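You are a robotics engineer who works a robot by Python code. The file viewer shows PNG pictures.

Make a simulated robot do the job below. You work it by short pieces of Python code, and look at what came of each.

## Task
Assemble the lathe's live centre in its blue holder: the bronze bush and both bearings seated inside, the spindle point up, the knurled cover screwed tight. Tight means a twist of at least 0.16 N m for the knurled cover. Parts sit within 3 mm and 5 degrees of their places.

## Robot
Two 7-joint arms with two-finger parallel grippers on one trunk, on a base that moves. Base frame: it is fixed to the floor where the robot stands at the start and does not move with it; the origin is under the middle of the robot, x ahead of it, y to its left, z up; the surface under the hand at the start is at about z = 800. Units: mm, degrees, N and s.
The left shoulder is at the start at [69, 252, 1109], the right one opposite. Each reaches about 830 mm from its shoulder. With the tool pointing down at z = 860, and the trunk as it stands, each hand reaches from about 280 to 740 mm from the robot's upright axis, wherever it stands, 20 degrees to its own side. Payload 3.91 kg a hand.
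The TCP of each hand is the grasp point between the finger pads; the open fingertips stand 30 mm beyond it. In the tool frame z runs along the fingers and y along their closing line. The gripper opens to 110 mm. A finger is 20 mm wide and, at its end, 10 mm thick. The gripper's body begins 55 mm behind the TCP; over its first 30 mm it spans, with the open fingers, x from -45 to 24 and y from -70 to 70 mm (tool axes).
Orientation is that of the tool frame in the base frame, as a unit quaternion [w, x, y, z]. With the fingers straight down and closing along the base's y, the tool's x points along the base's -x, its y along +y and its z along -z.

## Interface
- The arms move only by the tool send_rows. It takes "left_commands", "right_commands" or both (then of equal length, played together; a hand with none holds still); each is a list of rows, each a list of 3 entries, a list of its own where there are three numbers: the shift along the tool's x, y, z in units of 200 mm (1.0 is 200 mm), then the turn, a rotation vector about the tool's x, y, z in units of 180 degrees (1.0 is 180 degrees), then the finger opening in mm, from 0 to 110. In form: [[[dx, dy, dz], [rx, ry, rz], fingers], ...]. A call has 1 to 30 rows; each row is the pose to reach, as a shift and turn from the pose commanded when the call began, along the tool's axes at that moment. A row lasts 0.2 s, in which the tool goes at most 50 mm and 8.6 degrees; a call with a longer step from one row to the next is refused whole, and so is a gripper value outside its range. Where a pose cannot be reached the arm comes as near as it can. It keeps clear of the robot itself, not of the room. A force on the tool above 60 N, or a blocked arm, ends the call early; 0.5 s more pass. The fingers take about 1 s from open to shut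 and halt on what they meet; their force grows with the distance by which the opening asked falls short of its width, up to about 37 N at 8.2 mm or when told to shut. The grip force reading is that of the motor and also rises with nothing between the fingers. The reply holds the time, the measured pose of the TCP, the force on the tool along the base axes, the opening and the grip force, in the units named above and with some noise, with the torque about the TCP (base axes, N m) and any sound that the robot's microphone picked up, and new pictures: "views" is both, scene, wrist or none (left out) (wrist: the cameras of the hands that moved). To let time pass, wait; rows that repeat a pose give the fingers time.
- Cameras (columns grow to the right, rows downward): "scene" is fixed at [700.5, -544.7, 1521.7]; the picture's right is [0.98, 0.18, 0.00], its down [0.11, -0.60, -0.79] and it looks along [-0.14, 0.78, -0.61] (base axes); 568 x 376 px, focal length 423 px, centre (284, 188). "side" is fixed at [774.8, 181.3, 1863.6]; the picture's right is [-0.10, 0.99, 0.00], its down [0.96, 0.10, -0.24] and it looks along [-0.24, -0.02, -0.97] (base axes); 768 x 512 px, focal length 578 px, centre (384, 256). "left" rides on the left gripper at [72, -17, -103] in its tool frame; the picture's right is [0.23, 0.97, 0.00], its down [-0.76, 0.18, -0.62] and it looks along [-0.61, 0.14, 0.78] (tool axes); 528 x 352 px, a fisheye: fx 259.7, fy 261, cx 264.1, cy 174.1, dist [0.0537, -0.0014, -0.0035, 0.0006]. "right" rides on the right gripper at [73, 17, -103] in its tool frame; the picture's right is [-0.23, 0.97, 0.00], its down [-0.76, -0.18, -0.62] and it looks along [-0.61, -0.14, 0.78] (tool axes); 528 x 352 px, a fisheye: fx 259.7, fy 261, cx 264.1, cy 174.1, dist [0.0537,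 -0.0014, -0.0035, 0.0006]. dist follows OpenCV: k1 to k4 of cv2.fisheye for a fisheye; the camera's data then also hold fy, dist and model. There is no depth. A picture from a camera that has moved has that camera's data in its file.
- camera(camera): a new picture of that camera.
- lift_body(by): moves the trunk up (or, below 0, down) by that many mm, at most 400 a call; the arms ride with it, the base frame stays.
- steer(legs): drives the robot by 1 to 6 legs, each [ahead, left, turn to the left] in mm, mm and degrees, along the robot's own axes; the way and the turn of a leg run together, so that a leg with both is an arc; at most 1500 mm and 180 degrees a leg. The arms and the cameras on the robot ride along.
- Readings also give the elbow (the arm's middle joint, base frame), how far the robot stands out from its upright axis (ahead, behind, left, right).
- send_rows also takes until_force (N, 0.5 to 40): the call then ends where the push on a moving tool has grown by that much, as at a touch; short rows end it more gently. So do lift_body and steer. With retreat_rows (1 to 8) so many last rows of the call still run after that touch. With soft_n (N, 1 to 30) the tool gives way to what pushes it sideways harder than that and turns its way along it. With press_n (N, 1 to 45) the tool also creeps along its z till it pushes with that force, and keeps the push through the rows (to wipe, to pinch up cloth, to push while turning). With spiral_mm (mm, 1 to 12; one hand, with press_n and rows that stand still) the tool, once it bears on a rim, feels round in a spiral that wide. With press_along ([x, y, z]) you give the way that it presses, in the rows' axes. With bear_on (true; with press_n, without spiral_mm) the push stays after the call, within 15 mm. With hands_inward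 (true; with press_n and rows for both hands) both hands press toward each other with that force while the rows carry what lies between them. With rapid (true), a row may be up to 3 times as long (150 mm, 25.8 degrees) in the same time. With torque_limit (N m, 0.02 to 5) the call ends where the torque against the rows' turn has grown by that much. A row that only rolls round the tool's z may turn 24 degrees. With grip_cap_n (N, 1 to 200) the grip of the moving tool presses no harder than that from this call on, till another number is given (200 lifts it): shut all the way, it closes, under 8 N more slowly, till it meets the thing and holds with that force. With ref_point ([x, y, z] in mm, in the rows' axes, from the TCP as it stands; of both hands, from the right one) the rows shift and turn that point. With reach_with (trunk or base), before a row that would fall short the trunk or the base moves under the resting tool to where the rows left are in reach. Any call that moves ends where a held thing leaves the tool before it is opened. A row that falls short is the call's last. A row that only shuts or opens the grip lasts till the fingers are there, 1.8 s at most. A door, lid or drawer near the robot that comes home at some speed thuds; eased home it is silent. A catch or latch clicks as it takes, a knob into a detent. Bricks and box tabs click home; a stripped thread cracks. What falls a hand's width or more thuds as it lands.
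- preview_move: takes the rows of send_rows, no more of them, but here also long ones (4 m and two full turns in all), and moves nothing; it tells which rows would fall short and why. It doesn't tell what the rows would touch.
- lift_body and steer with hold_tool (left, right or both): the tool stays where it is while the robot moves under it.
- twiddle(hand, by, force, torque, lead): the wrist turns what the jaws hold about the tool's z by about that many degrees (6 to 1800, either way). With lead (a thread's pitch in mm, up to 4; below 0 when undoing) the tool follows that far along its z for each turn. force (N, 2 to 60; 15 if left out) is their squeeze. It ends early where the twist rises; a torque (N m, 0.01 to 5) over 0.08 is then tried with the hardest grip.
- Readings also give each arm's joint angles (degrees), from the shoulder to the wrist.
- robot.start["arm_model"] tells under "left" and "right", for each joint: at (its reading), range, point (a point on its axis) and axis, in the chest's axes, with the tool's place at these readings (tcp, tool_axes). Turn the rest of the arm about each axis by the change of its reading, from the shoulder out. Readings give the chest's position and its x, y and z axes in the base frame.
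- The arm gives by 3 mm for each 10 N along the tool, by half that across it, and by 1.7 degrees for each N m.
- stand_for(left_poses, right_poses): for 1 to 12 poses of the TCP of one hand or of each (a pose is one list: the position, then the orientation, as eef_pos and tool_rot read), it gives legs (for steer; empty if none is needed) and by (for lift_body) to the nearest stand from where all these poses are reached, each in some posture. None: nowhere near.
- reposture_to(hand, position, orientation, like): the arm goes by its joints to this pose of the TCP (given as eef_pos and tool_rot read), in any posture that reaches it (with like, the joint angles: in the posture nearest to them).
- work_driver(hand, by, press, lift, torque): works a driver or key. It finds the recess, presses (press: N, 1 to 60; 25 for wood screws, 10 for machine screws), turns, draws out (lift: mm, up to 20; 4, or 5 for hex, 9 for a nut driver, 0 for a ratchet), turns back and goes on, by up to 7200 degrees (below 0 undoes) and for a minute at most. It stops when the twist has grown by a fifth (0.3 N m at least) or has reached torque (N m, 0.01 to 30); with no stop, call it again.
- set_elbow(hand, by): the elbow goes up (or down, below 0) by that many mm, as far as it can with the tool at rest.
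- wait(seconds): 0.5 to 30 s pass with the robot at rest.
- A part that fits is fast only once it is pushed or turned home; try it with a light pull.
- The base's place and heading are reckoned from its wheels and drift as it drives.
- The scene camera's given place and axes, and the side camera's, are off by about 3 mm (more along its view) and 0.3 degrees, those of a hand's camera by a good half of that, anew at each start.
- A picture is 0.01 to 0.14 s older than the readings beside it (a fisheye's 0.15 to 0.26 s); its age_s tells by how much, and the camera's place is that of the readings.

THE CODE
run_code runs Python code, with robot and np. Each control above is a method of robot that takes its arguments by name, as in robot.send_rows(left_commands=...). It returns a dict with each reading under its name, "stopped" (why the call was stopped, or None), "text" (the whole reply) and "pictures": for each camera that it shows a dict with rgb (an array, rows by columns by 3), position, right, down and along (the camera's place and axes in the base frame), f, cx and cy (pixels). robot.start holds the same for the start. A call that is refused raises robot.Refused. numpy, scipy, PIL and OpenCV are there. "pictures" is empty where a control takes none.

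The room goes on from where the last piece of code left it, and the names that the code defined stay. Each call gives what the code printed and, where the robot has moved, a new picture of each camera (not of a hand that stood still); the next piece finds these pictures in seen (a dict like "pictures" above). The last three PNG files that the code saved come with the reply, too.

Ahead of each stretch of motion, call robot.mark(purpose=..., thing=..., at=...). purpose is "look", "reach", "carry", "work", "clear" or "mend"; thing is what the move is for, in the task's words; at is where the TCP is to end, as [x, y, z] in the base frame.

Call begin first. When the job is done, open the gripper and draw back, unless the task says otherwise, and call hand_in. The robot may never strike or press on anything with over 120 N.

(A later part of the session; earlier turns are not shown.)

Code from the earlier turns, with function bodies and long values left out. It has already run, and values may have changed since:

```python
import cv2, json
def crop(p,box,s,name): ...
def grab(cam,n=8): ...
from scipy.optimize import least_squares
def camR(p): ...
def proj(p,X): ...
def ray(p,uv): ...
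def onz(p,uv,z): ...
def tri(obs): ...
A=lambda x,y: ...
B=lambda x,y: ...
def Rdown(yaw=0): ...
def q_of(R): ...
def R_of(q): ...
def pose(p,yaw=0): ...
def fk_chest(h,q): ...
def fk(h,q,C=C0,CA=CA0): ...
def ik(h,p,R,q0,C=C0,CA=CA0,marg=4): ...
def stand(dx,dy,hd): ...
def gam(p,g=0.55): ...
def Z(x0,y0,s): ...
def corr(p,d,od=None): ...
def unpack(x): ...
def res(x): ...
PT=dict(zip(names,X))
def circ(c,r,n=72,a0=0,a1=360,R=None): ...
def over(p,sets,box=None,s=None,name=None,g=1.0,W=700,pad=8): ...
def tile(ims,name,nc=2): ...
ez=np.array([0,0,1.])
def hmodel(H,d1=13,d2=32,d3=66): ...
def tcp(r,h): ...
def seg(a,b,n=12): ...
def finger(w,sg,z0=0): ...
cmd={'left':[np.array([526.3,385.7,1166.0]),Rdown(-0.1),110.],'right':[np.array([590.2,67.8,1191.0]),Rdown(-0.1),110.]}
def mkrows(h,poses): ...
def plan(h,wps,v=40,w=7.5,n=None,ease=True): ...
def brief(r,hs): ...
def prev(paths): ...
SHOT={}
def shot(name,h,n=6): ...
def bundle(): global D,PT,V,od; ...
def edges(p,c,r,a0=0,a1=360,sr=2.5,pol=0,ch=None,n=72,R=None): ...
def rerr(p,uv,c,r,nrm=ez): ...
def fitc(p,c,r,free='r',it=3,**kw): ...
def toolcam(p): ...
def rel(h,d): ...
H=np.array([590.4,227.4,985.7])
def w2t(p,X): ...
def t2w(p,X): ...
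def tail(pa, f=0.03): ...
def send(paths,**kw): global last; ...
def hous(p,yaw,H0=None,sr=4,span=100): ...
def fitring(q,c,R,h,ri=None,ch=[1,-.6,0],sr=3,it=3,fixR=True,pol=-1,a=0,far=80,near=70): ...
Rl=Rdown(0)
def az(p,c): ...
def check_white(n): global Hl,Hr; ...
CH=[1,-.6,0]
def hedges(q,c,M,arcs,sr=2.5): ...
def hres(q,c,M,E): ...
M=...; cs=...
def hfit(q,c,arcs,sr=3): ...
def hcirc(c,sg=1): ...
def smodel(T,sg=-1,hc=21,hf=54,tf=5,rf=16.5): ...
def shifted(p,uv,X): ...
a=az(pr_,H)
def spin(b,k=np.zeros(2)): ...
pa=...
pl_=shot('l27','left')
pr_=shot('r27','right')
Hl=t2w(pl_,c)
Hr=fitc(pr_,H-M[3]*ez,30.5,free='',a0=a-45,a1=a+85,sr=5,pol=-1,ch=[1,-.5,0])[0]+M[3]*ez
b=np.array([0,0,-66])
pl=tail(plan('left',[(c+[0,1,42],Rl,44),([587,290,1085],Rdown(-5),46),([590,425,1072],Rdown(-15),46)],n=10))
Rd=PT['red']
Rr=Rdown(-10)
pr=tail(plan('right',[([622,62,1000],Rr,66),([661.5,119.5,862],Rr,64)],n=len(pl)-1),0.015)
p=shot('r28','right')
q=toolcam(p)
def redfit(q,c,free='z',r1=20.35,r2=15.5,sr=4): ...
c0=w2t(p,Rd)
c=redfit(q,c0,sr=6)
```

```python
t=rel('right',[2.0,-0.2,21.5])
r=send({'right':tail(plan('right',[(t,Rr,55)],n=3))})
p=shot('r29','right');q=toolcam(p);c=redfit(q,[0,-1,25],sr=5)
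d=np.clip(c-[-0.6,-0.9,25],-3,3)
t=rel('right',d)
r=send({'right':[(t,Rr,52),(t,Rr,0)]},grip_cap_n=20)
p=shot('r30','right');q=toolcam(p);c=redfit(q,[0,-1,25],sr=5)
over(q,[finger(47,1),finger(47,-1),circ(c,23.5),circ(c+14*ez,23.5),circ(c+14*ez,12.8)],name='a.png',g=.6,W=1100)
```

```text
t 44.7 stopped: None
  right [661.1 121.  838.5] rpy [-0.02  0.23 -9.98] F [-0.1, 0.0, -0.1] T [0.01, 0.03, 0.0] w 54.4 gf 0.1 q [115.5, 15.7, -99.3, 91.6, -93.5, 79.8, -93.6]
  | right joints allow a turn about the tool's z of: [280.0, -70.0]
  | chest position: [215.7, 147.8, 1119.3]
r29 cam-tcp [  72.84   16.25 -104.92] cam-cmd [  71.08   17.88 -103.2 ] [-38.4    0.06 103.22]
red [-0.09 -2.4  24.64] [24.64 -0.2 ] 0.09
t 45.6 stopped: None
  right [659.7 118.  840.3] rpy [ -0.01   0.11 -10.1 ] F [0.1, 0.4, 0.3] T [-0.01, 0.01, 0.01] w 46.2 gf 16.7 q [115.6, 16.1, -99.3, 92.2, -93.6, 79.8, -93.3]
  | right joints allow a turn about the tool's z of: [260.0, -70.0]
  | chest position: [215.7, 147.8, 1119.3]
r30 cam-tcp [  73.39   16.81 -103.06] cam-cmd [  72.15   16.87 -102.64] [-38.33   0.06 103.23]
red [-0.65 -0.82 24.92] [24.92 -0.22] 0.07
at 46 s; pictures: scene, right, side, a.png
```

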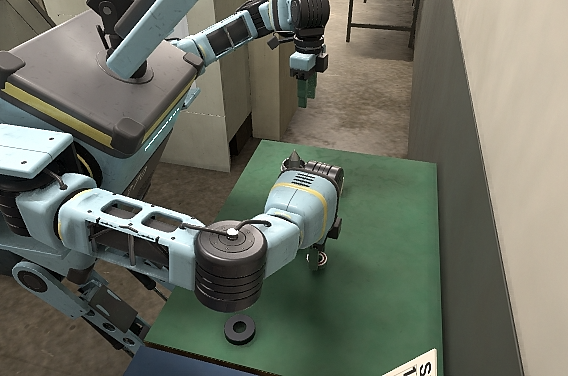

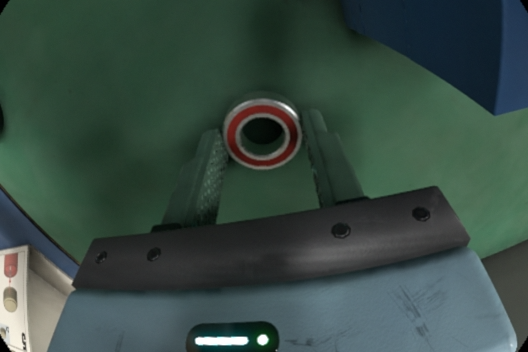

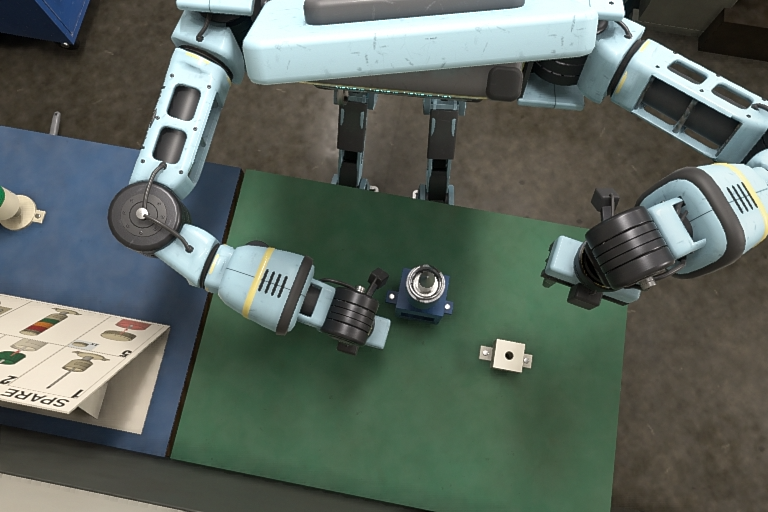

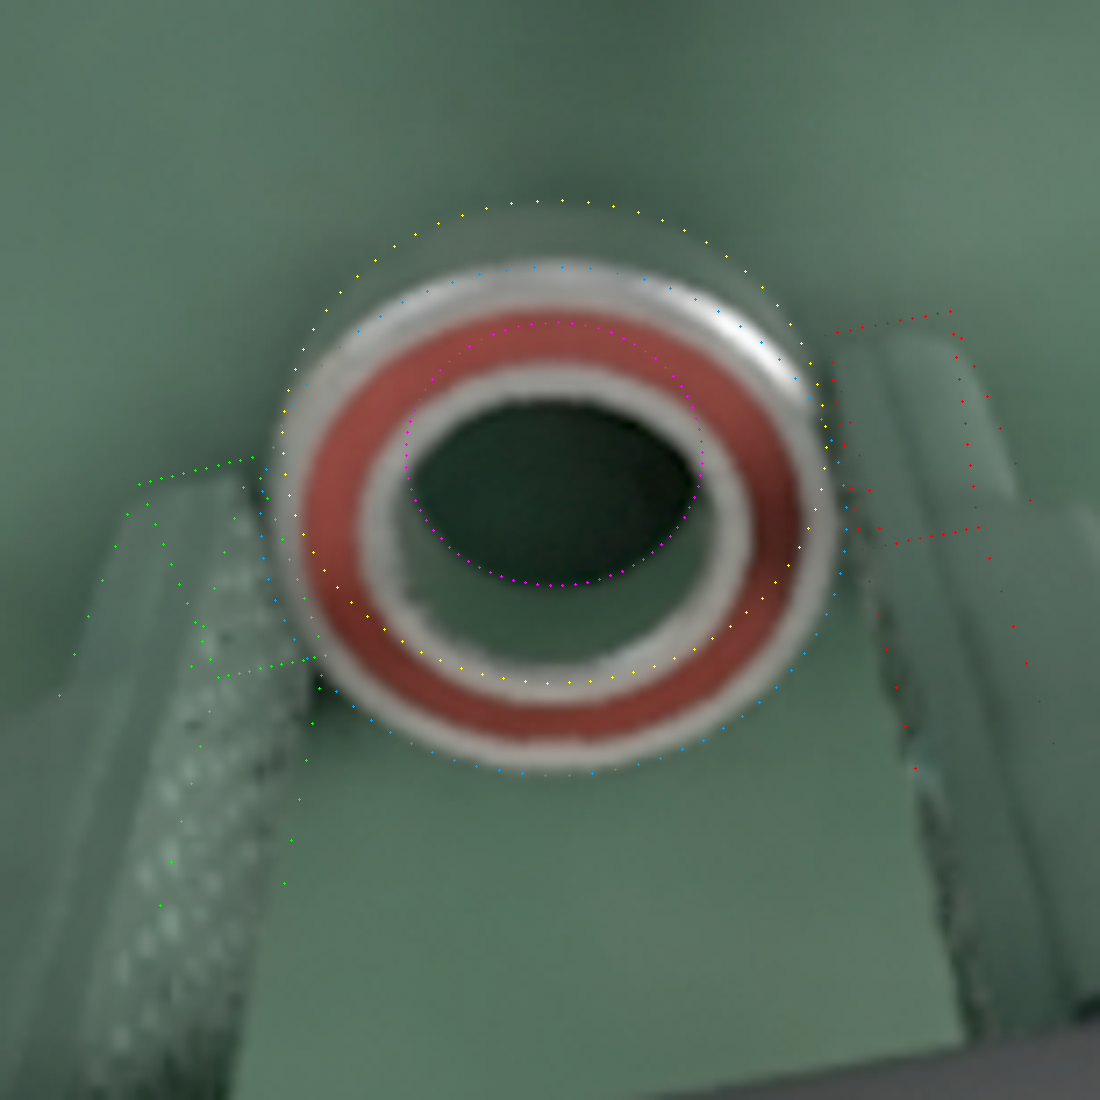

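```python
c=cmd['right'][0]
pa=tail(plan('right',[(c+[0,-2,130],Rr,0),([640,150,1065],Rr,0),([594,221,1084],Rr,0),([590.3,226.8,1058],Rr,0)],v=36),0.02)
prev({'right':pa})
print(np.array([x[0] for x in pa]))
robot.mark(purpose='carry',thing='red-sealed bearing',at=[590,227,1018])
r=send({'right':pa})
p=shot('r31','right');q=toolcam(p);cb=redfit(q,[0,-1,25],sr=5)
c=hfit(q,w2t(p,H),[('sh',-65,90),('in',-40,70)],sr=4)
over(q,hcirc(c)+[circ(cb,23.5),(c-37.5*ez)[None]],name='a.png',g=.6,W=1100)
shot('l31','left');crop(gam(SHOT['l31'],.7),(0,60,110,170),9,'b.png')
```

```text
every row is in reach
[[ 658.73  117.49  860.93]
 [ 658.73  116.65  896.78]
 [ 658.73  116.32  931.85]
 [ 658.73  116.26  966.14]
 [ 656.49  120.44 1003.1 ]
 [ 649.58  133.07 1040.48]
 [ 640.26  149.56 1064.67]
 [ 622.25  178.   1075.94]
 [ 600.12  211.64 1083.01]
 [ 591.73  224.55 1075.92]
 [ 590.33  226.75 1058.36]
 [ 590.3   226.8  1058.  ]]
t 48.2 stopped: None
  right [ 592.1  228.2 1059.2] rpy [ -0.01   0.11 -10.1 ] F [0.3, 0.0, -1.1] T [0.01, 0.0, 0.02] w 46.2 gf 17.4 q [136.7, 0.2, -85.7, 86.2, -72.5, 95.2, -82.5]
  | right joints allow a turn about the tool's z of: [250.0, -90.0]
  | chest position: [215.1, 148.7, 1118.7]
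r31 cam-tcp [  71.41   17.67 -103.36] cam-cmd [  69.64   19.5  -104.7 ] [-38.31   0.04 103.28]
red [-0.64 -0.84 24.91] [24.91 -0.23] 0.07
hfit [ 1.42 -2.76 79.82] 0.15 [('sh', 62, -0.0), ('in', 38, 0.04)]
l31 cam-tcp [  72.44  -19.35 -103.37] cam-cmd [  71.03  -18.51 -103.4 ] [-38.46   0.04  76.78]
at 48 s; pictures: scene, right, side, a.png, b.png
```

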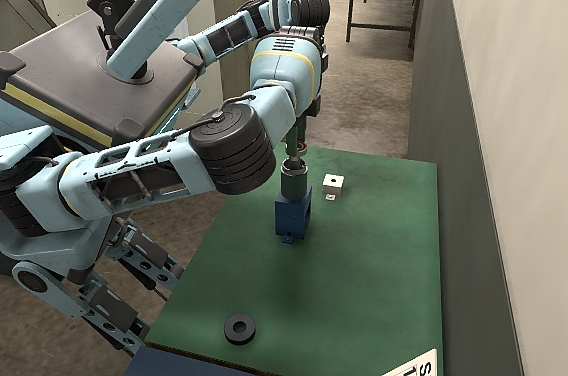

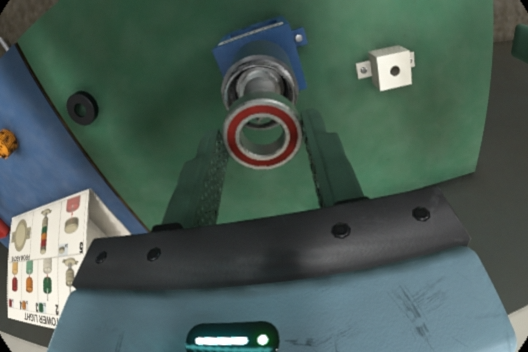

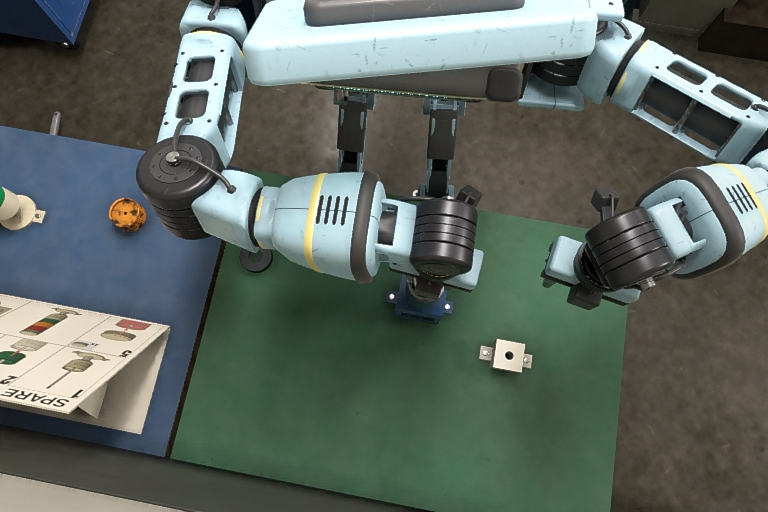

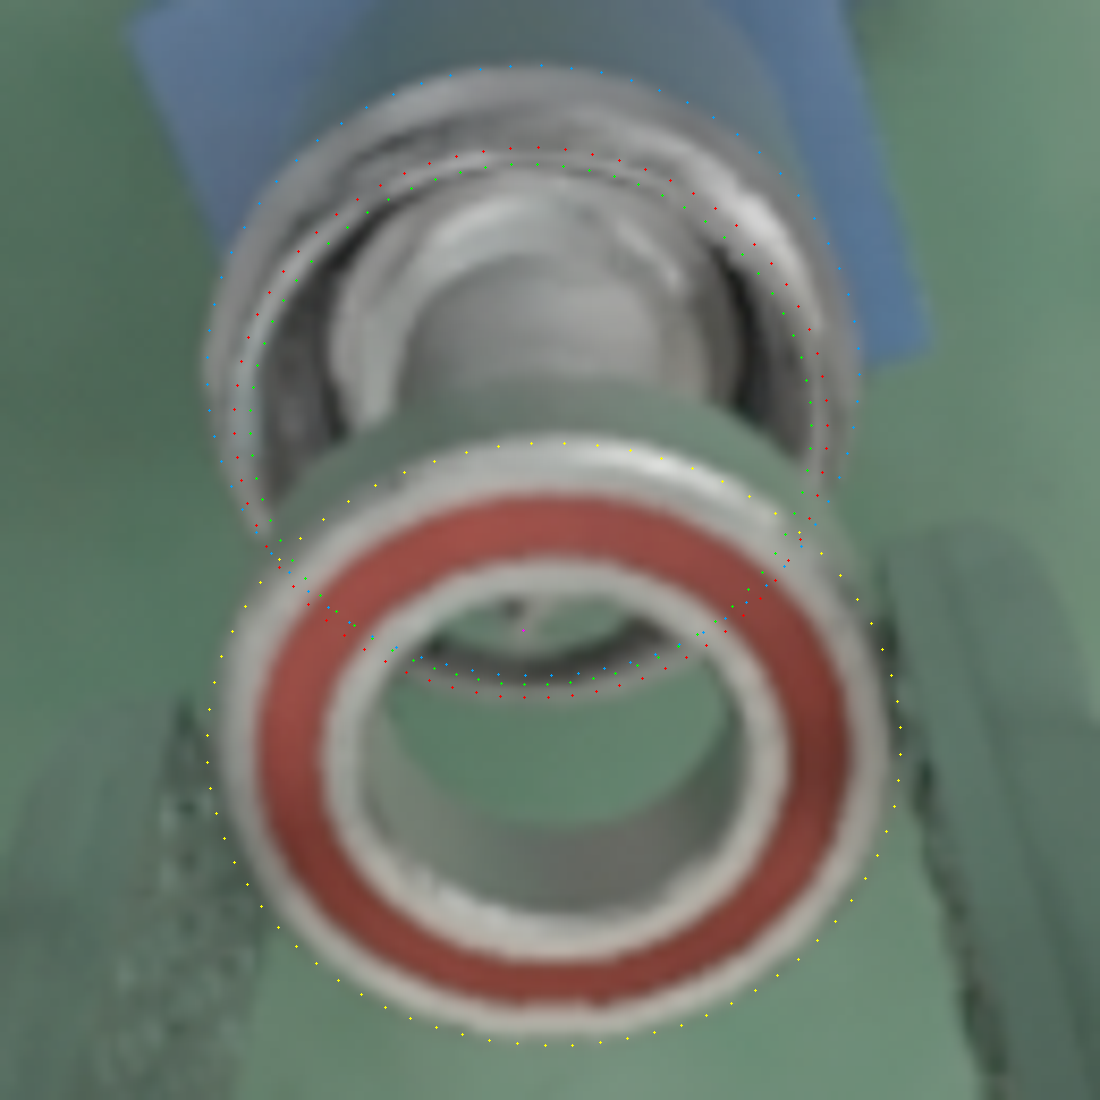

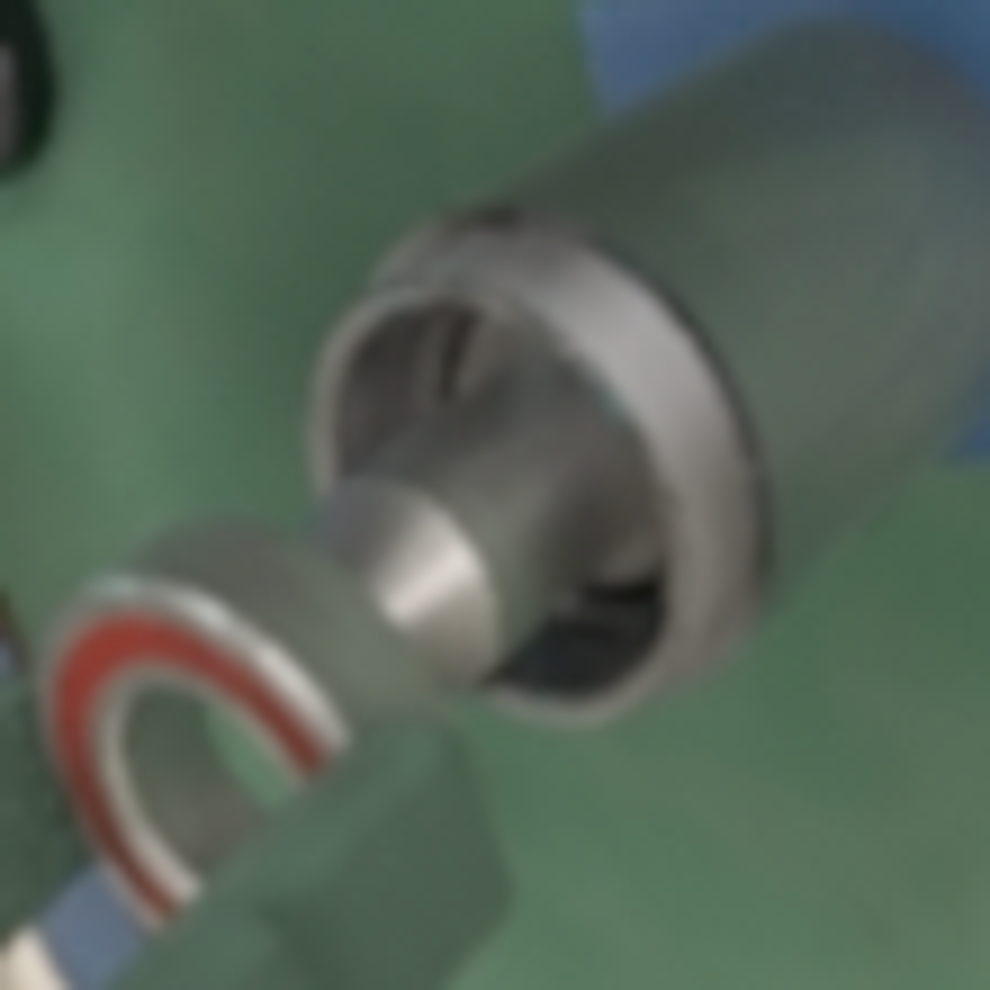

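```python
pa=[(rel('right',d),Rr,0) for d in ([.6,-.4,6],[.9,-.6,11],[.9,-.6,12.8],[.9,-.6,13])]
r=send({'right':pa})
p=shot('r32','right');q=toolcam(p);cb=redfit(q,[0,-1,25],sr=5)
c=hfit(q,w2t(p,H),[('sh',-65,90),('in',-40,70)],sr=4);print(c-cb)
over(q,hcirc(c)+[circ(cb,23.5),(c-37.5*ez)[None]],name='a.png',g=.6,W=1100)
def leftcheck(n,g):
    pl_=shot('l'+n,'left');a=az(pl_,H)
    sh=fitc(pl_,H-M[3]*ez,30.5,free='',a0=a-80,a1=a+80,sr=4,pol=-1,ch=CH);Hl=sh[0]+M[3]*ez;print(sh)
    for gg in (g-1,g,g+1):
        e=[fitc(pl_,Hl+gg*ez,rr,free='',a0=a+20,a1=a+200,pol=pol,ch=[1,-1,0],sr=3)[0]-Hl for rr,pol in((20.15,-1),(15.7,1))];print(gg,e)
    over(pl_,hcirc(Hl,-1)+[circ(Hl+g*ez,20.15),circ(Hl+(g-14)*ez,23.5)],name='b.png',g=.6,W=900)
leftcheck('32',(c-cb)[2])
```

```text
t 49.5 stopped: None
  right [ 591.4  226.3 1046.3] rpy [ -0.13   0.22 -10.1 ] F [-1.1, 0.1, -0.1] T [-0.04, 0.07, 0.01] w 46.2 gf 16.4 q [135.5, 0.6, -86.5, 87.8, -73.5, 94.1, -81.8]
  | right joints allow a turn about the tool's z of: [270.0, -90.0]
  | chest position: [214.8, 148.6, 1118.8]
r32 cam-tcp [  73.13   18.09 -102.76] cam-cmd [  70.64   18.75 -104.3 ] [-38.33  -0.08 103.24]
red [-1.25 -0.81 25.82] [25.82 -0.24] 0.09
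hfit [-0.46 -1.86 57.99] 0.08 [('sh', 61, 0.01), ('in', 35, -0.06)]
[ 0.79 -1.05 32.17]
l32 cam-tcp [  72.23  -19.44 -103.5 ] cam-cmd [  71.32  -18.59 -103.5 ] [-38.48   0.04  76.76]
(array([591.89, 219.11, 973.43]), 30.5, 72, 0.36)
31.16807707738795 [array([ 0.91,  2.99, 31.17]), array([ 1.05,  3.57, 31.17])]
32.16807707738795 [array([ 0.54,  4.32, 32.17]), array([ 0.68,  4.81, 32.17])]
33.16807707738795 [array([ 0.21,  5.66, 33.17]), array([ 0.3 ,  6.09, 33.17])]
at 50 s; pictures: scene, right, side, a.png, b.png
```

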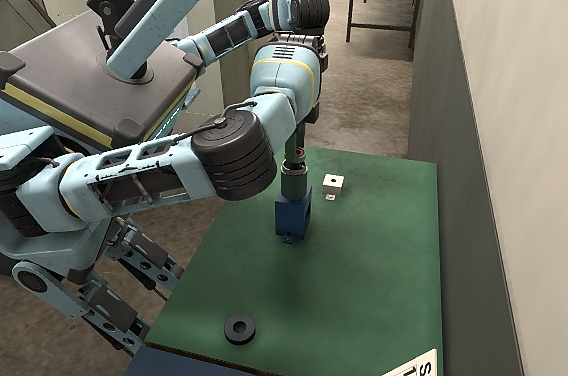

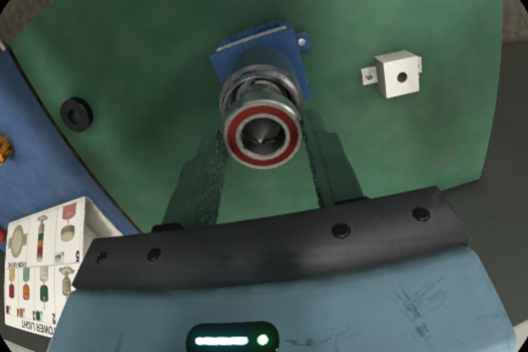

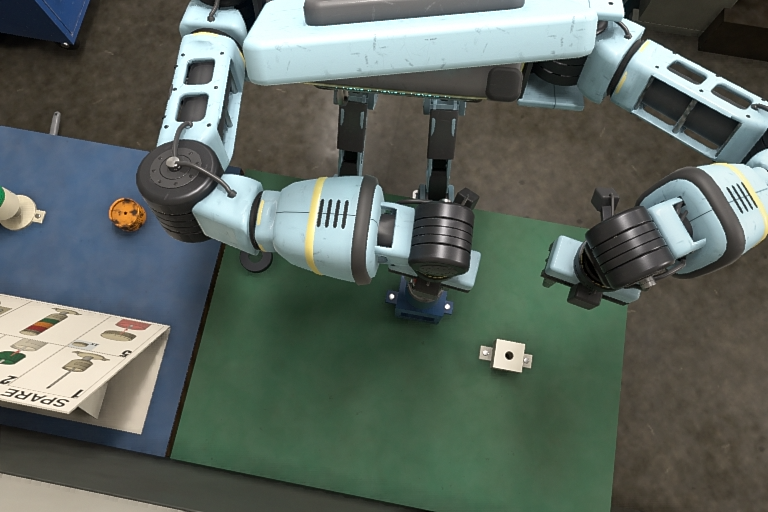

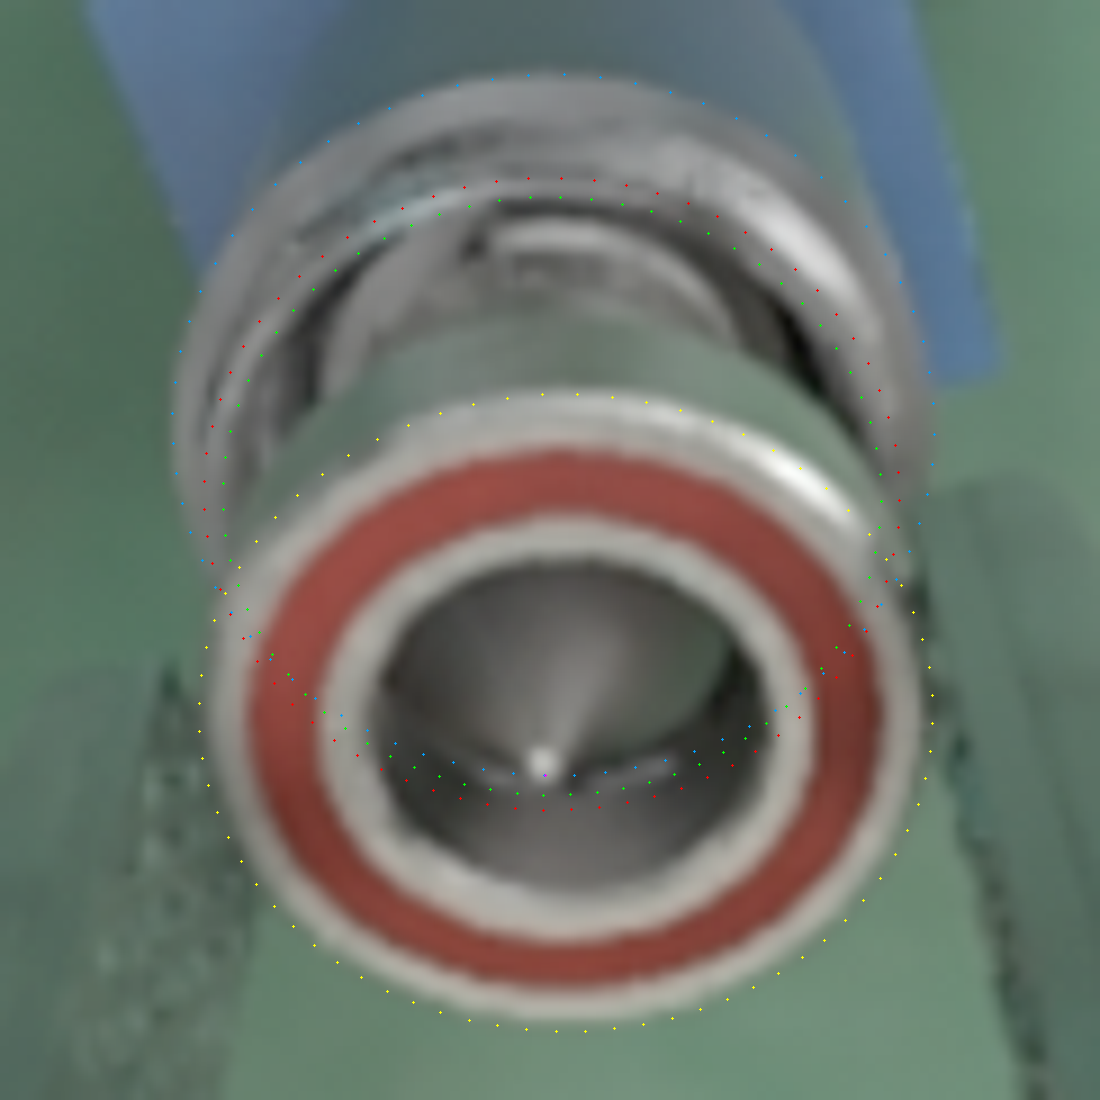

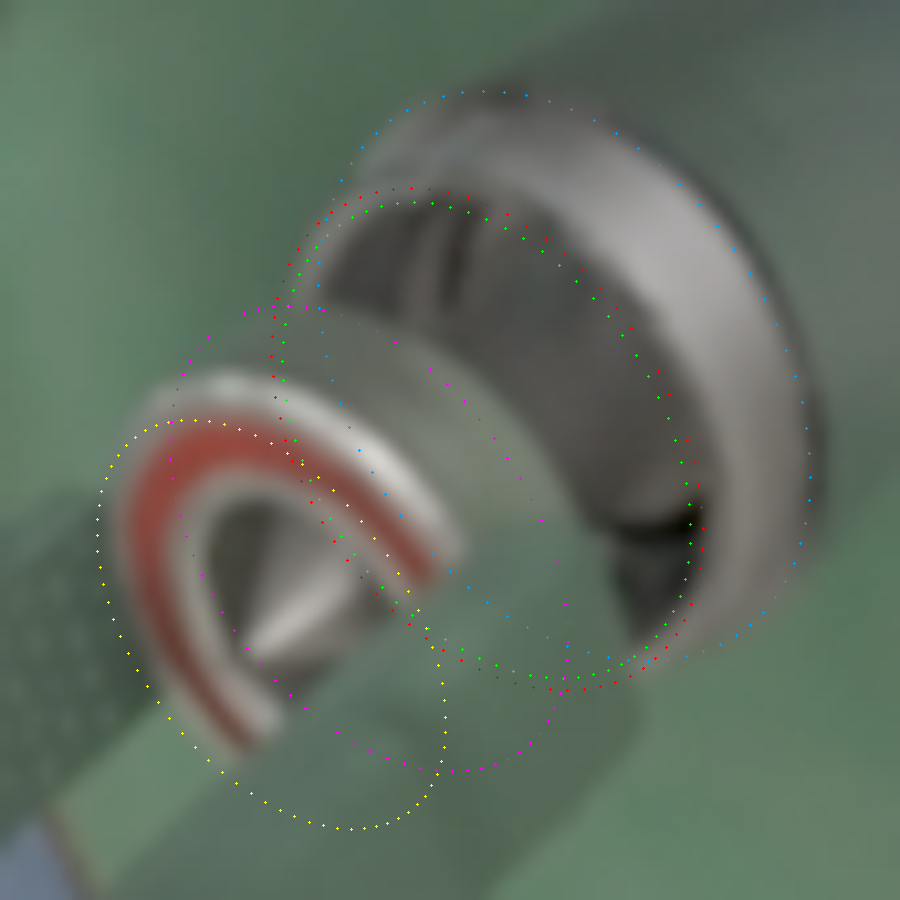

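```python
pa=[(rel('right',d),Rr,0) for d in ([.8,-.9,1.5],[1,-1.1,4.5],[1,-1.1,8.5],[1,-1.1,12.5],[1,-1.1,16.5],[1,-1.1,20],[1,-1.1,23.5],[1,-1.1,26],[1,-1.1,26.5])]
r=send({'right':pa},until_force=9)
p=shot('r33','right');q=toolcam(p);cb=redfit(q,[0,-1,25],sr=5)
c=hfit(q,w2t(p,H),[('sh',-65,90),('in',-40,70)],sr=4);print(c-cb)
over(q,hcirc(c)+[circ(cb,23.5),(c-37.5*ez)[None]],name='a.png',g=.6,W=1100)
leftcheck('33',(c-cb)[2])
```

```text
t 51.5 stopped: None
  right [ 588.9  225.5 1018.8] rpy [ -0.01   0.11 -10.1 ] F [-0.5, -0.1, 1.0] T [-0.03, 0.0, 0.04] w 46.2 gf 17.8 q [133.2, 1.1, -88.2, 90.0, -75.8, 91.9, -80.6]
  | right joints allow a turn about the tool's z of: [270.0, -90.0]
  | chest position: [214.8, 148.7, 1118.8]
r33 cam-tcp [  72.59   17.46 -104.66] cam-cmd [  71.61   17.78 -105.1 ] [-38.47   0.09 103.3 ]
red [-0.65 -0.84 24.99] [24.99 -0.21] 0.06
hfit [-1.94 -1.09 33.69] 0.11 [('sh', 57, -0.06), ('in', 36, 0.08)]
[-1.29 -0.25  8.7 ]
l33 cam-tcp [  72.3   -19.56 -103.5 ] cam-cmd [  71.41  -18.62 -103.5 ] [-38.49   0.04  76.77]
(array([592.89, 219.46, 973.43]), 30.5, 72, 0.56)
7.701531893480716 [array([-2.79,  4.08,  7.7 ]), array([-2.74,  4.33,  7.7 ])]
8.701531893480716 [array([-3.08,  5.21,  8.7 ]), array([-3.05,  5.45,  8.7 ])]
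9.701531893480716 [array([-3.34,  6.33,  9.7 ]), array([-3.36,  6.55,  9.7 ])]
at 52 s; pictures: scene, right, side, a.png, b.png
```

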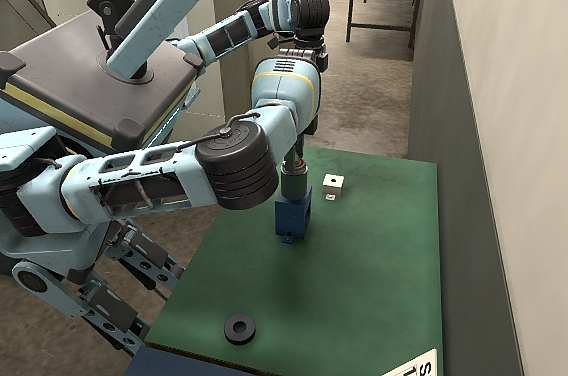

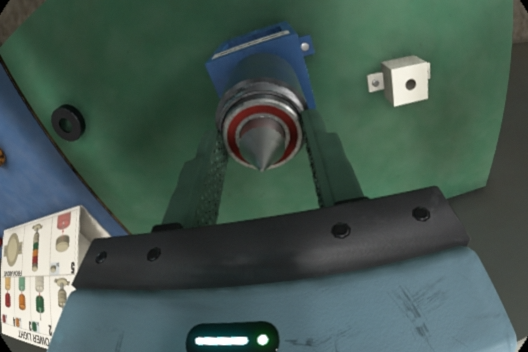

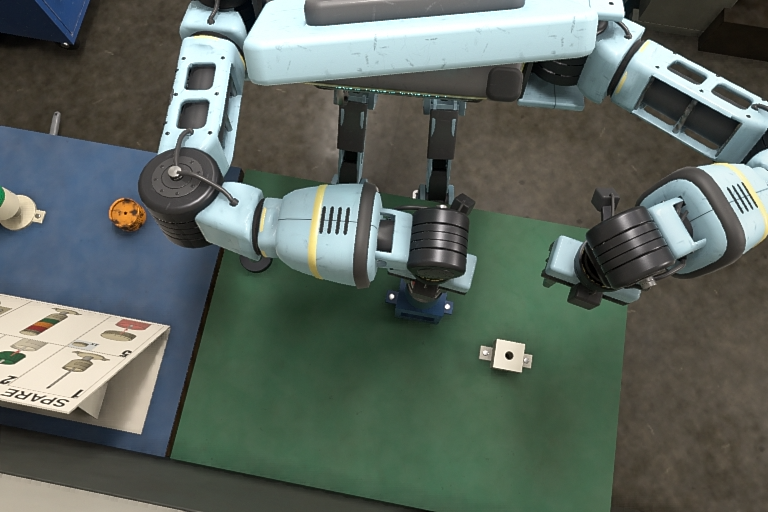

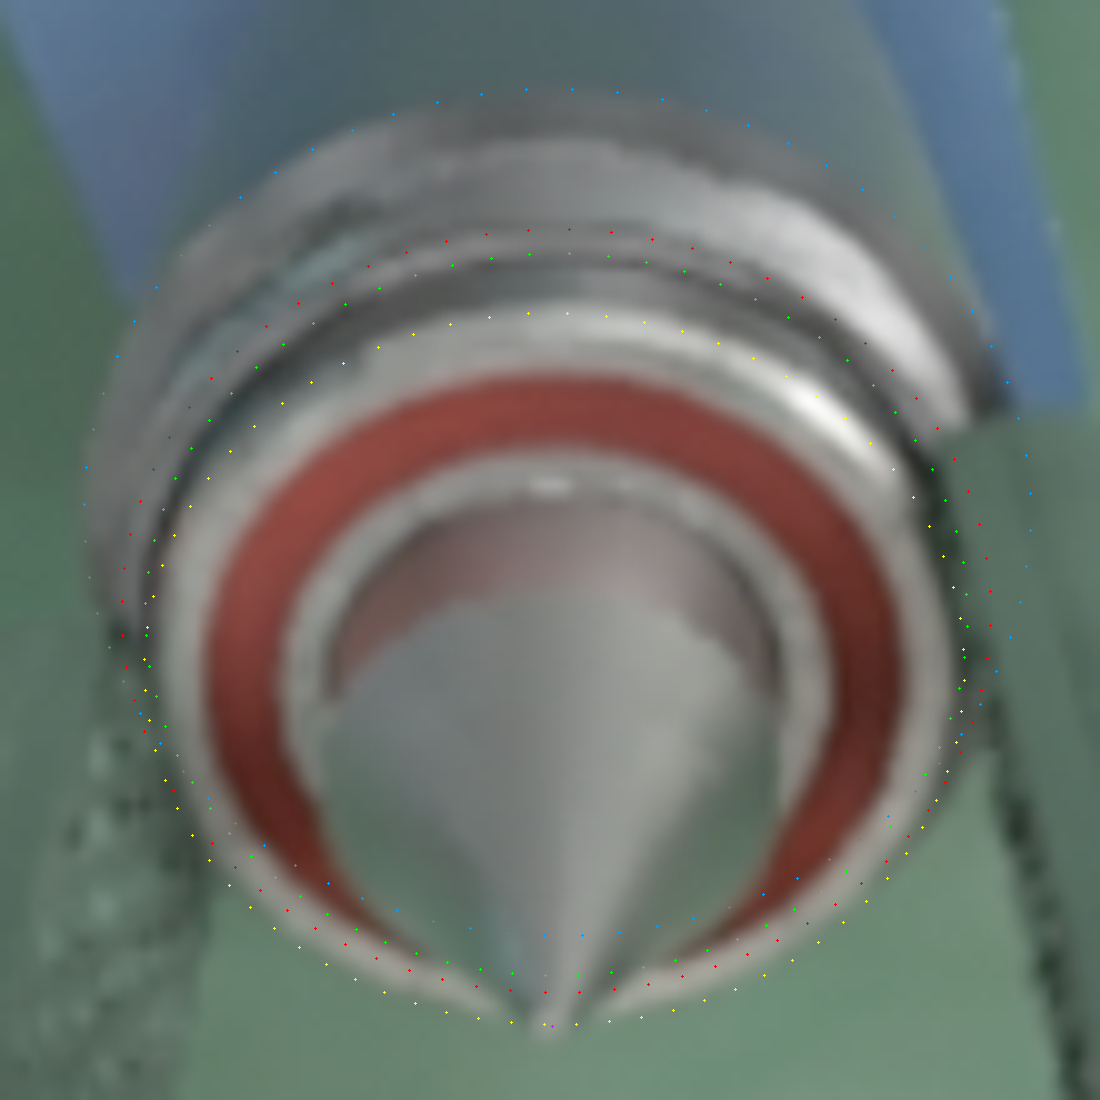

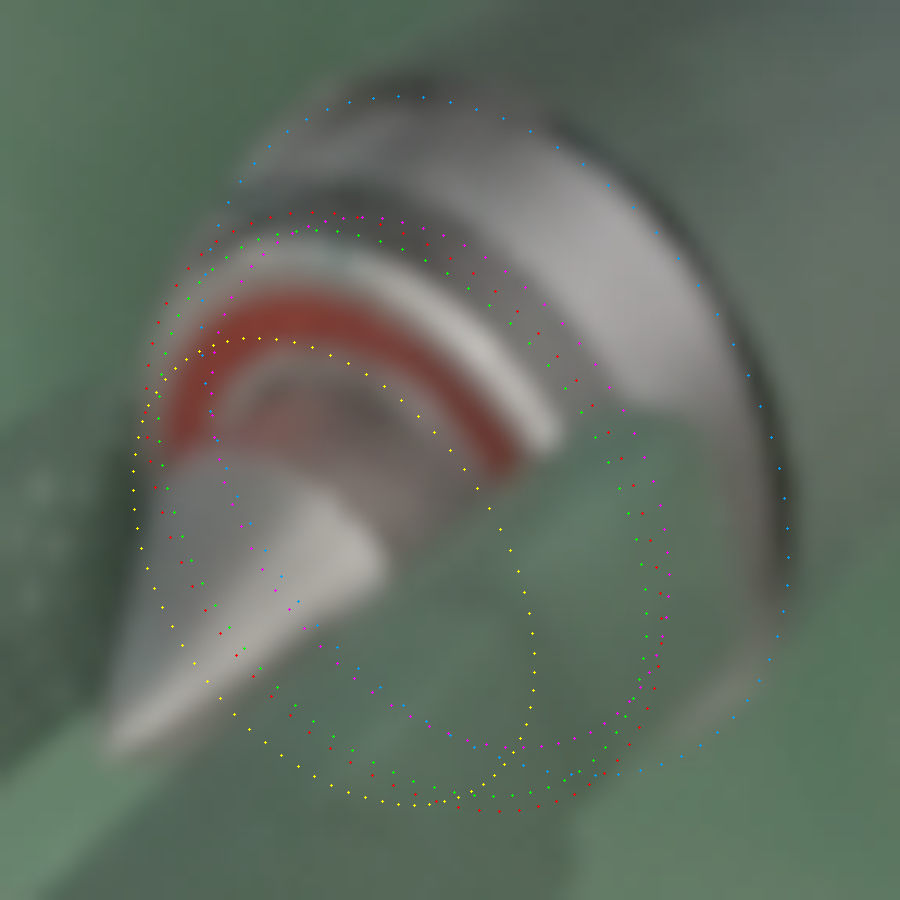

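```python
robot.mark(purpose='clear',thing='red-sealed bearing',at=[589,225.5,1019])
t=cmd['right'][0]
r=send({'right':[(t,Rr,58),(t+[0,0,1],Rr,60)]})
p=shot('r34','right');q=toolcam(p)
c=hfit(q,[-1,-1,32],[('sh',-65,90),('in',-40,70)],sr=4)
cb=redfit(q,c+ez,sr=5);print(cb-c)
over(q,hcirc(c)+[circ(c+ez,20.15),(c-37.5*ez)[None]],name='a.png',g=.6,W=1100)
leftcheck('34',-1)
```

```text
t 52.8 stopped: None
  right [ 588.5  225.8 1017.5] rpy [ -0.12   0.1  -10.1 ] F [0.8, -0.1, -0.6] T [0.01, 0.0, 0.0] w 61.2 gf 0.1 q [133.1, 1.0, -88.3, 90.1, -75.9, 91.8, -80.5]
  | right joints allow a turn about the tool's z of: [270.0, -90.0]
  | chest position: [214.9, 148.7, 1118.8]
r34 cam-tcp [  73.15   17.66 -103.21] cam-cmd [  72.63   18.41 -101.3 ] [-38.51   0.06 103.33]
hfit [-2.18 -1.2  32.09] 0.12 [('sh', 61, -0.04), ('in', 24, 0.13)]
red [-0.53 -0.93 28.5 ] [28.5  -0.21] 0.04
[ 1.66  0.28 -3.59]
l34 cam-tcp [  72.2   -19.53 -103.4 ] cam-cmd [  71.22  -18.57 -103.4 ] [-38.48   0.04  76.77]
(array([593.95, 220.8 , 973.43]), 30.5, 40, 0.17)
-2 [array([-2.58, -0.79, -2.  ]), array([-2.55, -0.63, -2.  ])]
-1 [array([-2.85,  0.32, -1.  ]), array([-2.84,  0.46, -1.  ])]
0 [array([-3.13,  1.39,  0.  ]), array([-3.14,  1.52,  0.  ])]
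at 53 s; pictures: scene, right, side, a.png, b.png
```

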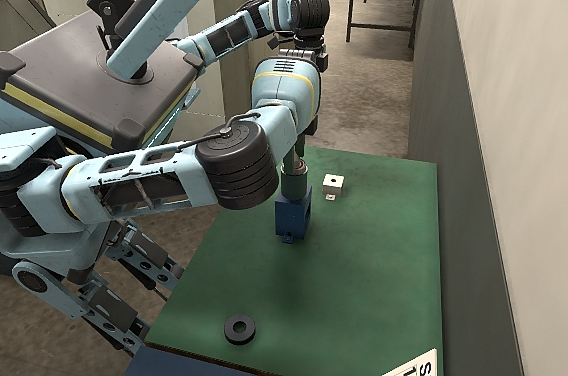

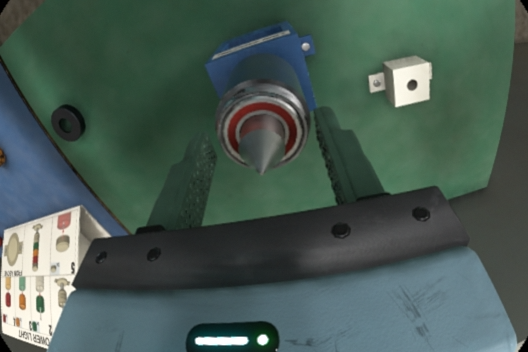

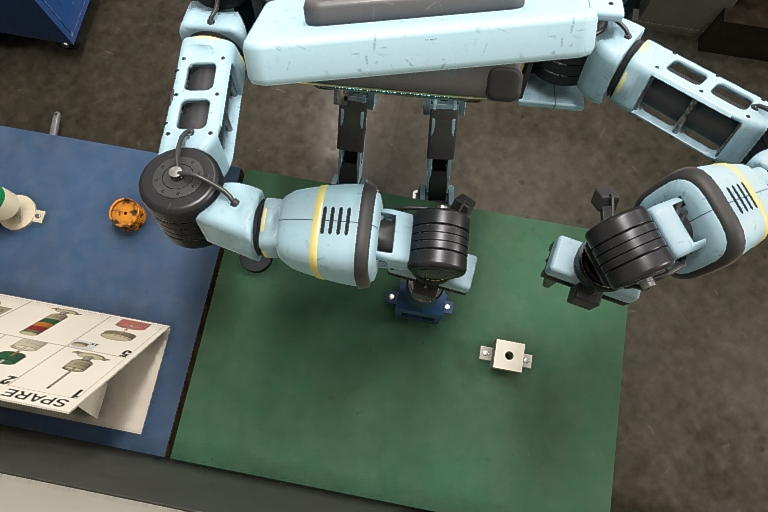

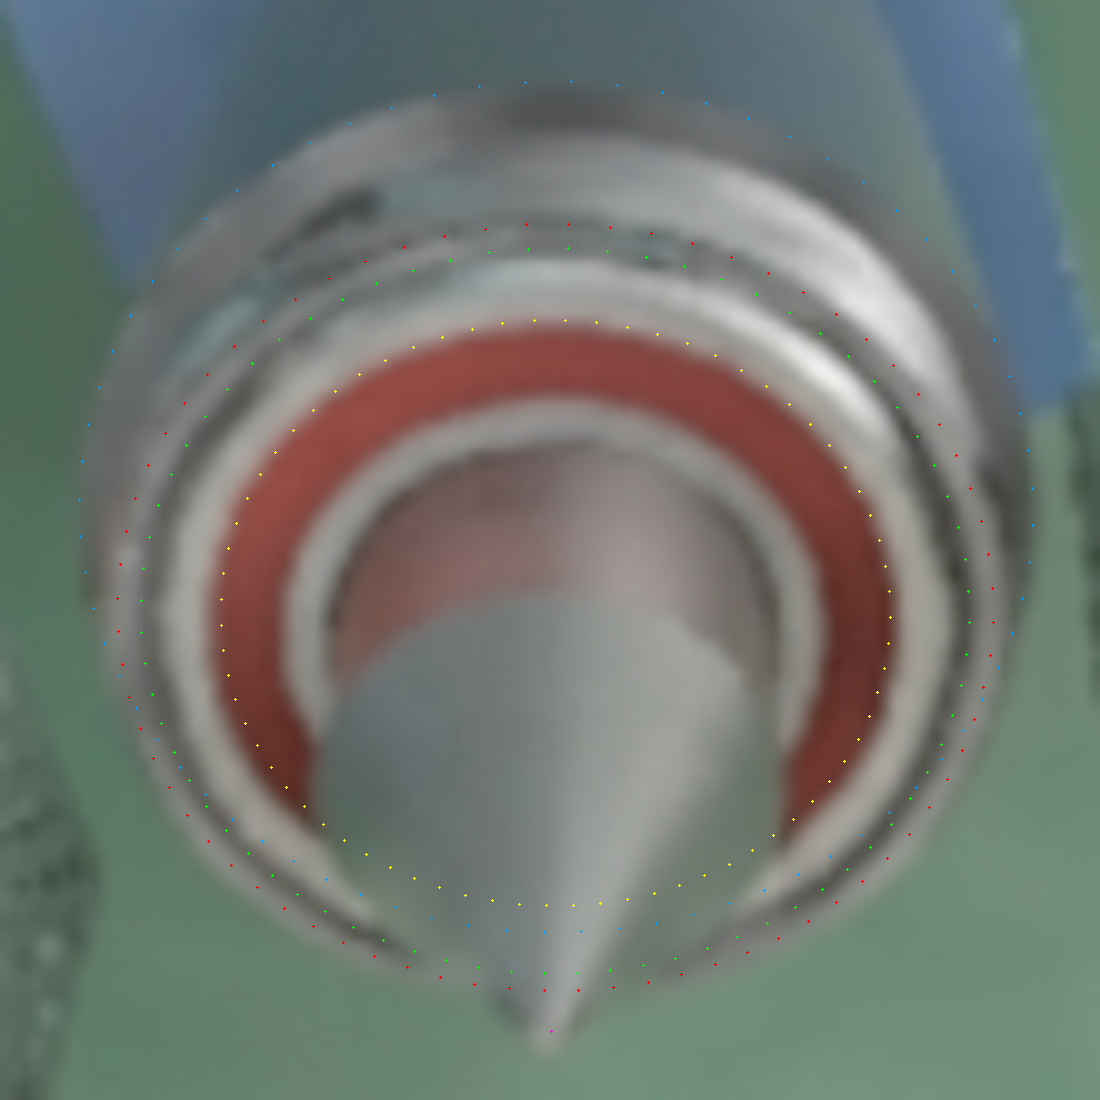

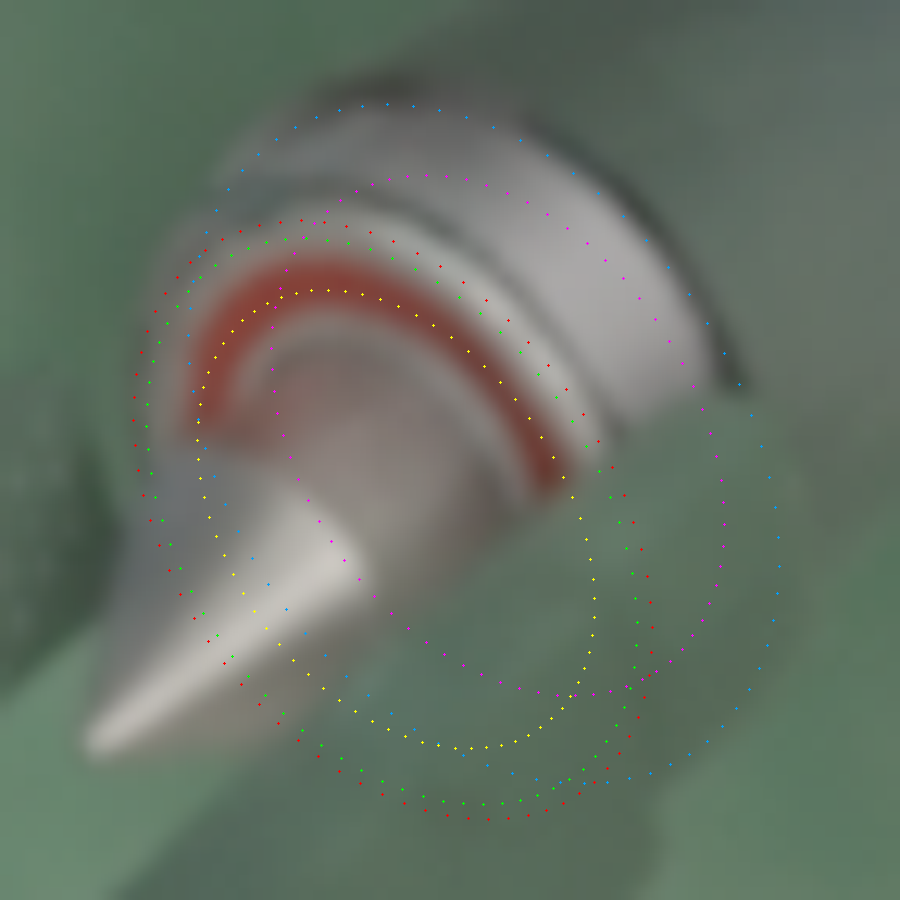

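```python
# bearing height from the held views
q=toolcam(SHOT['r31']);cb=np.array([-0.64,-0.84,24.91])
im1=over(q,[circ(cb+h*ez,23.5,40,-60,90) for h in(0,12,15)]+[circ(cb+h*ez,12.75,30,120,260) for h in(0,12,15)],g=.7,W=800)
# left view: housing fitted in l31, bearing now
def hfitw(p,c,arcs,sr=3):
    c=np.array(c,float);Mm=M*[1,1,1,-1]
    for it in range(3):
        E=hedges(p,c,Mm,arcs,sr if it==0 else 2);s=least_squares(lambda x:hres(p,np.r_[x,c[2]],Mm,E),c[:2],loss='cauchy',f_scale=.25);c[:2]=s.x
    print('hfitw',c,[(k,len(e),round(float(np.median(hres(p,c,Mm,[(k,e)]))),2)) for k,e in E]);return c
pl_=SHOT['l31'];a=az(pl_,H)
Hl=hfitw(pl_,[591.9,219.5,985.7],[('in',a-150,a+150),('sh',a-70,a+70)])
im2=over(pl_,hcirc(Hl,-1)+[circ(Hl-15*ez,23.75),circ(Hl-12*ez,23.75)],g=.7,box=(20,75,95,150),W=800)
p2=dict(SHOT['l34']);
g1=cv2.cvtColor(pl_['rgb'],cv2.COLOR_RGB2GRAY)[30:85,75:175].astype(np.float32);g2=cv2.cvtColor(p2['rgb'],cv2.COLOR_RGB2GRAY)[30:85,75:175].astype(np.float32)
print(cv2.findTransformECC(g1,g2,np.eye(2,3,dtype=np.float32),cv2.MOTION_TRANSLATION))
for k in['position','right','down','along']:p2[k]=pl_[k]
for gg in (-3,-2,-1,0,1): print(gg,[fitc(p2,Hl+gg*ez,rr,free='',a0=a,a1=a+140,pol=pol,ch=[1,-1,0],sr=3)[0]-Hl for rr,pol in((20.15,-1),(15.7,1))])
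im3=over(p2,hcirc(Hl,-1)+[circ(Hl-1*ez,20.15)],g=.7,box=(20,75,95,150),W=800)
q=toolcam(SHOT['r12']);c=cs['r12']
im4=over(q,hcirc(c)+[circ(c+12*ez,23.75),circ(c+15*ez,23.75)],g=.6,W=800)
tile([im1,im2,im3,im4],'a.png')
```

```text
hfitw [591.54 219.01 985.7 ] [('in', 60, 0.46), ('sh', 49, -0.02)]
(0.9966731126999137, array([[ 1.  ,  0.  , -0.08],
       [ 0.  ,  1.  ,  0.01]], dtype=float32))
-3 [array([ 0.18,  0.03, -3.  ]), array([ 0.29,  0.37, -3.  ])]
-2 [array([-0.1,  1.1, -2. ]), array([-0.01,  1.42, -2.  ])]
-1 [array([-0.36,  2.18, -1.  ]), array([-0.32,  2.47, -1.  ])]
0 [array([-0.63,  3.25,  0.  ]), array([-0.64,  3.49,  0.  ])]
1 [array([-0.91,  4.3 ,  1.  ]), array([-0.94,  4.53,  1.  ])]
at 53 s; pictures: a.png
```

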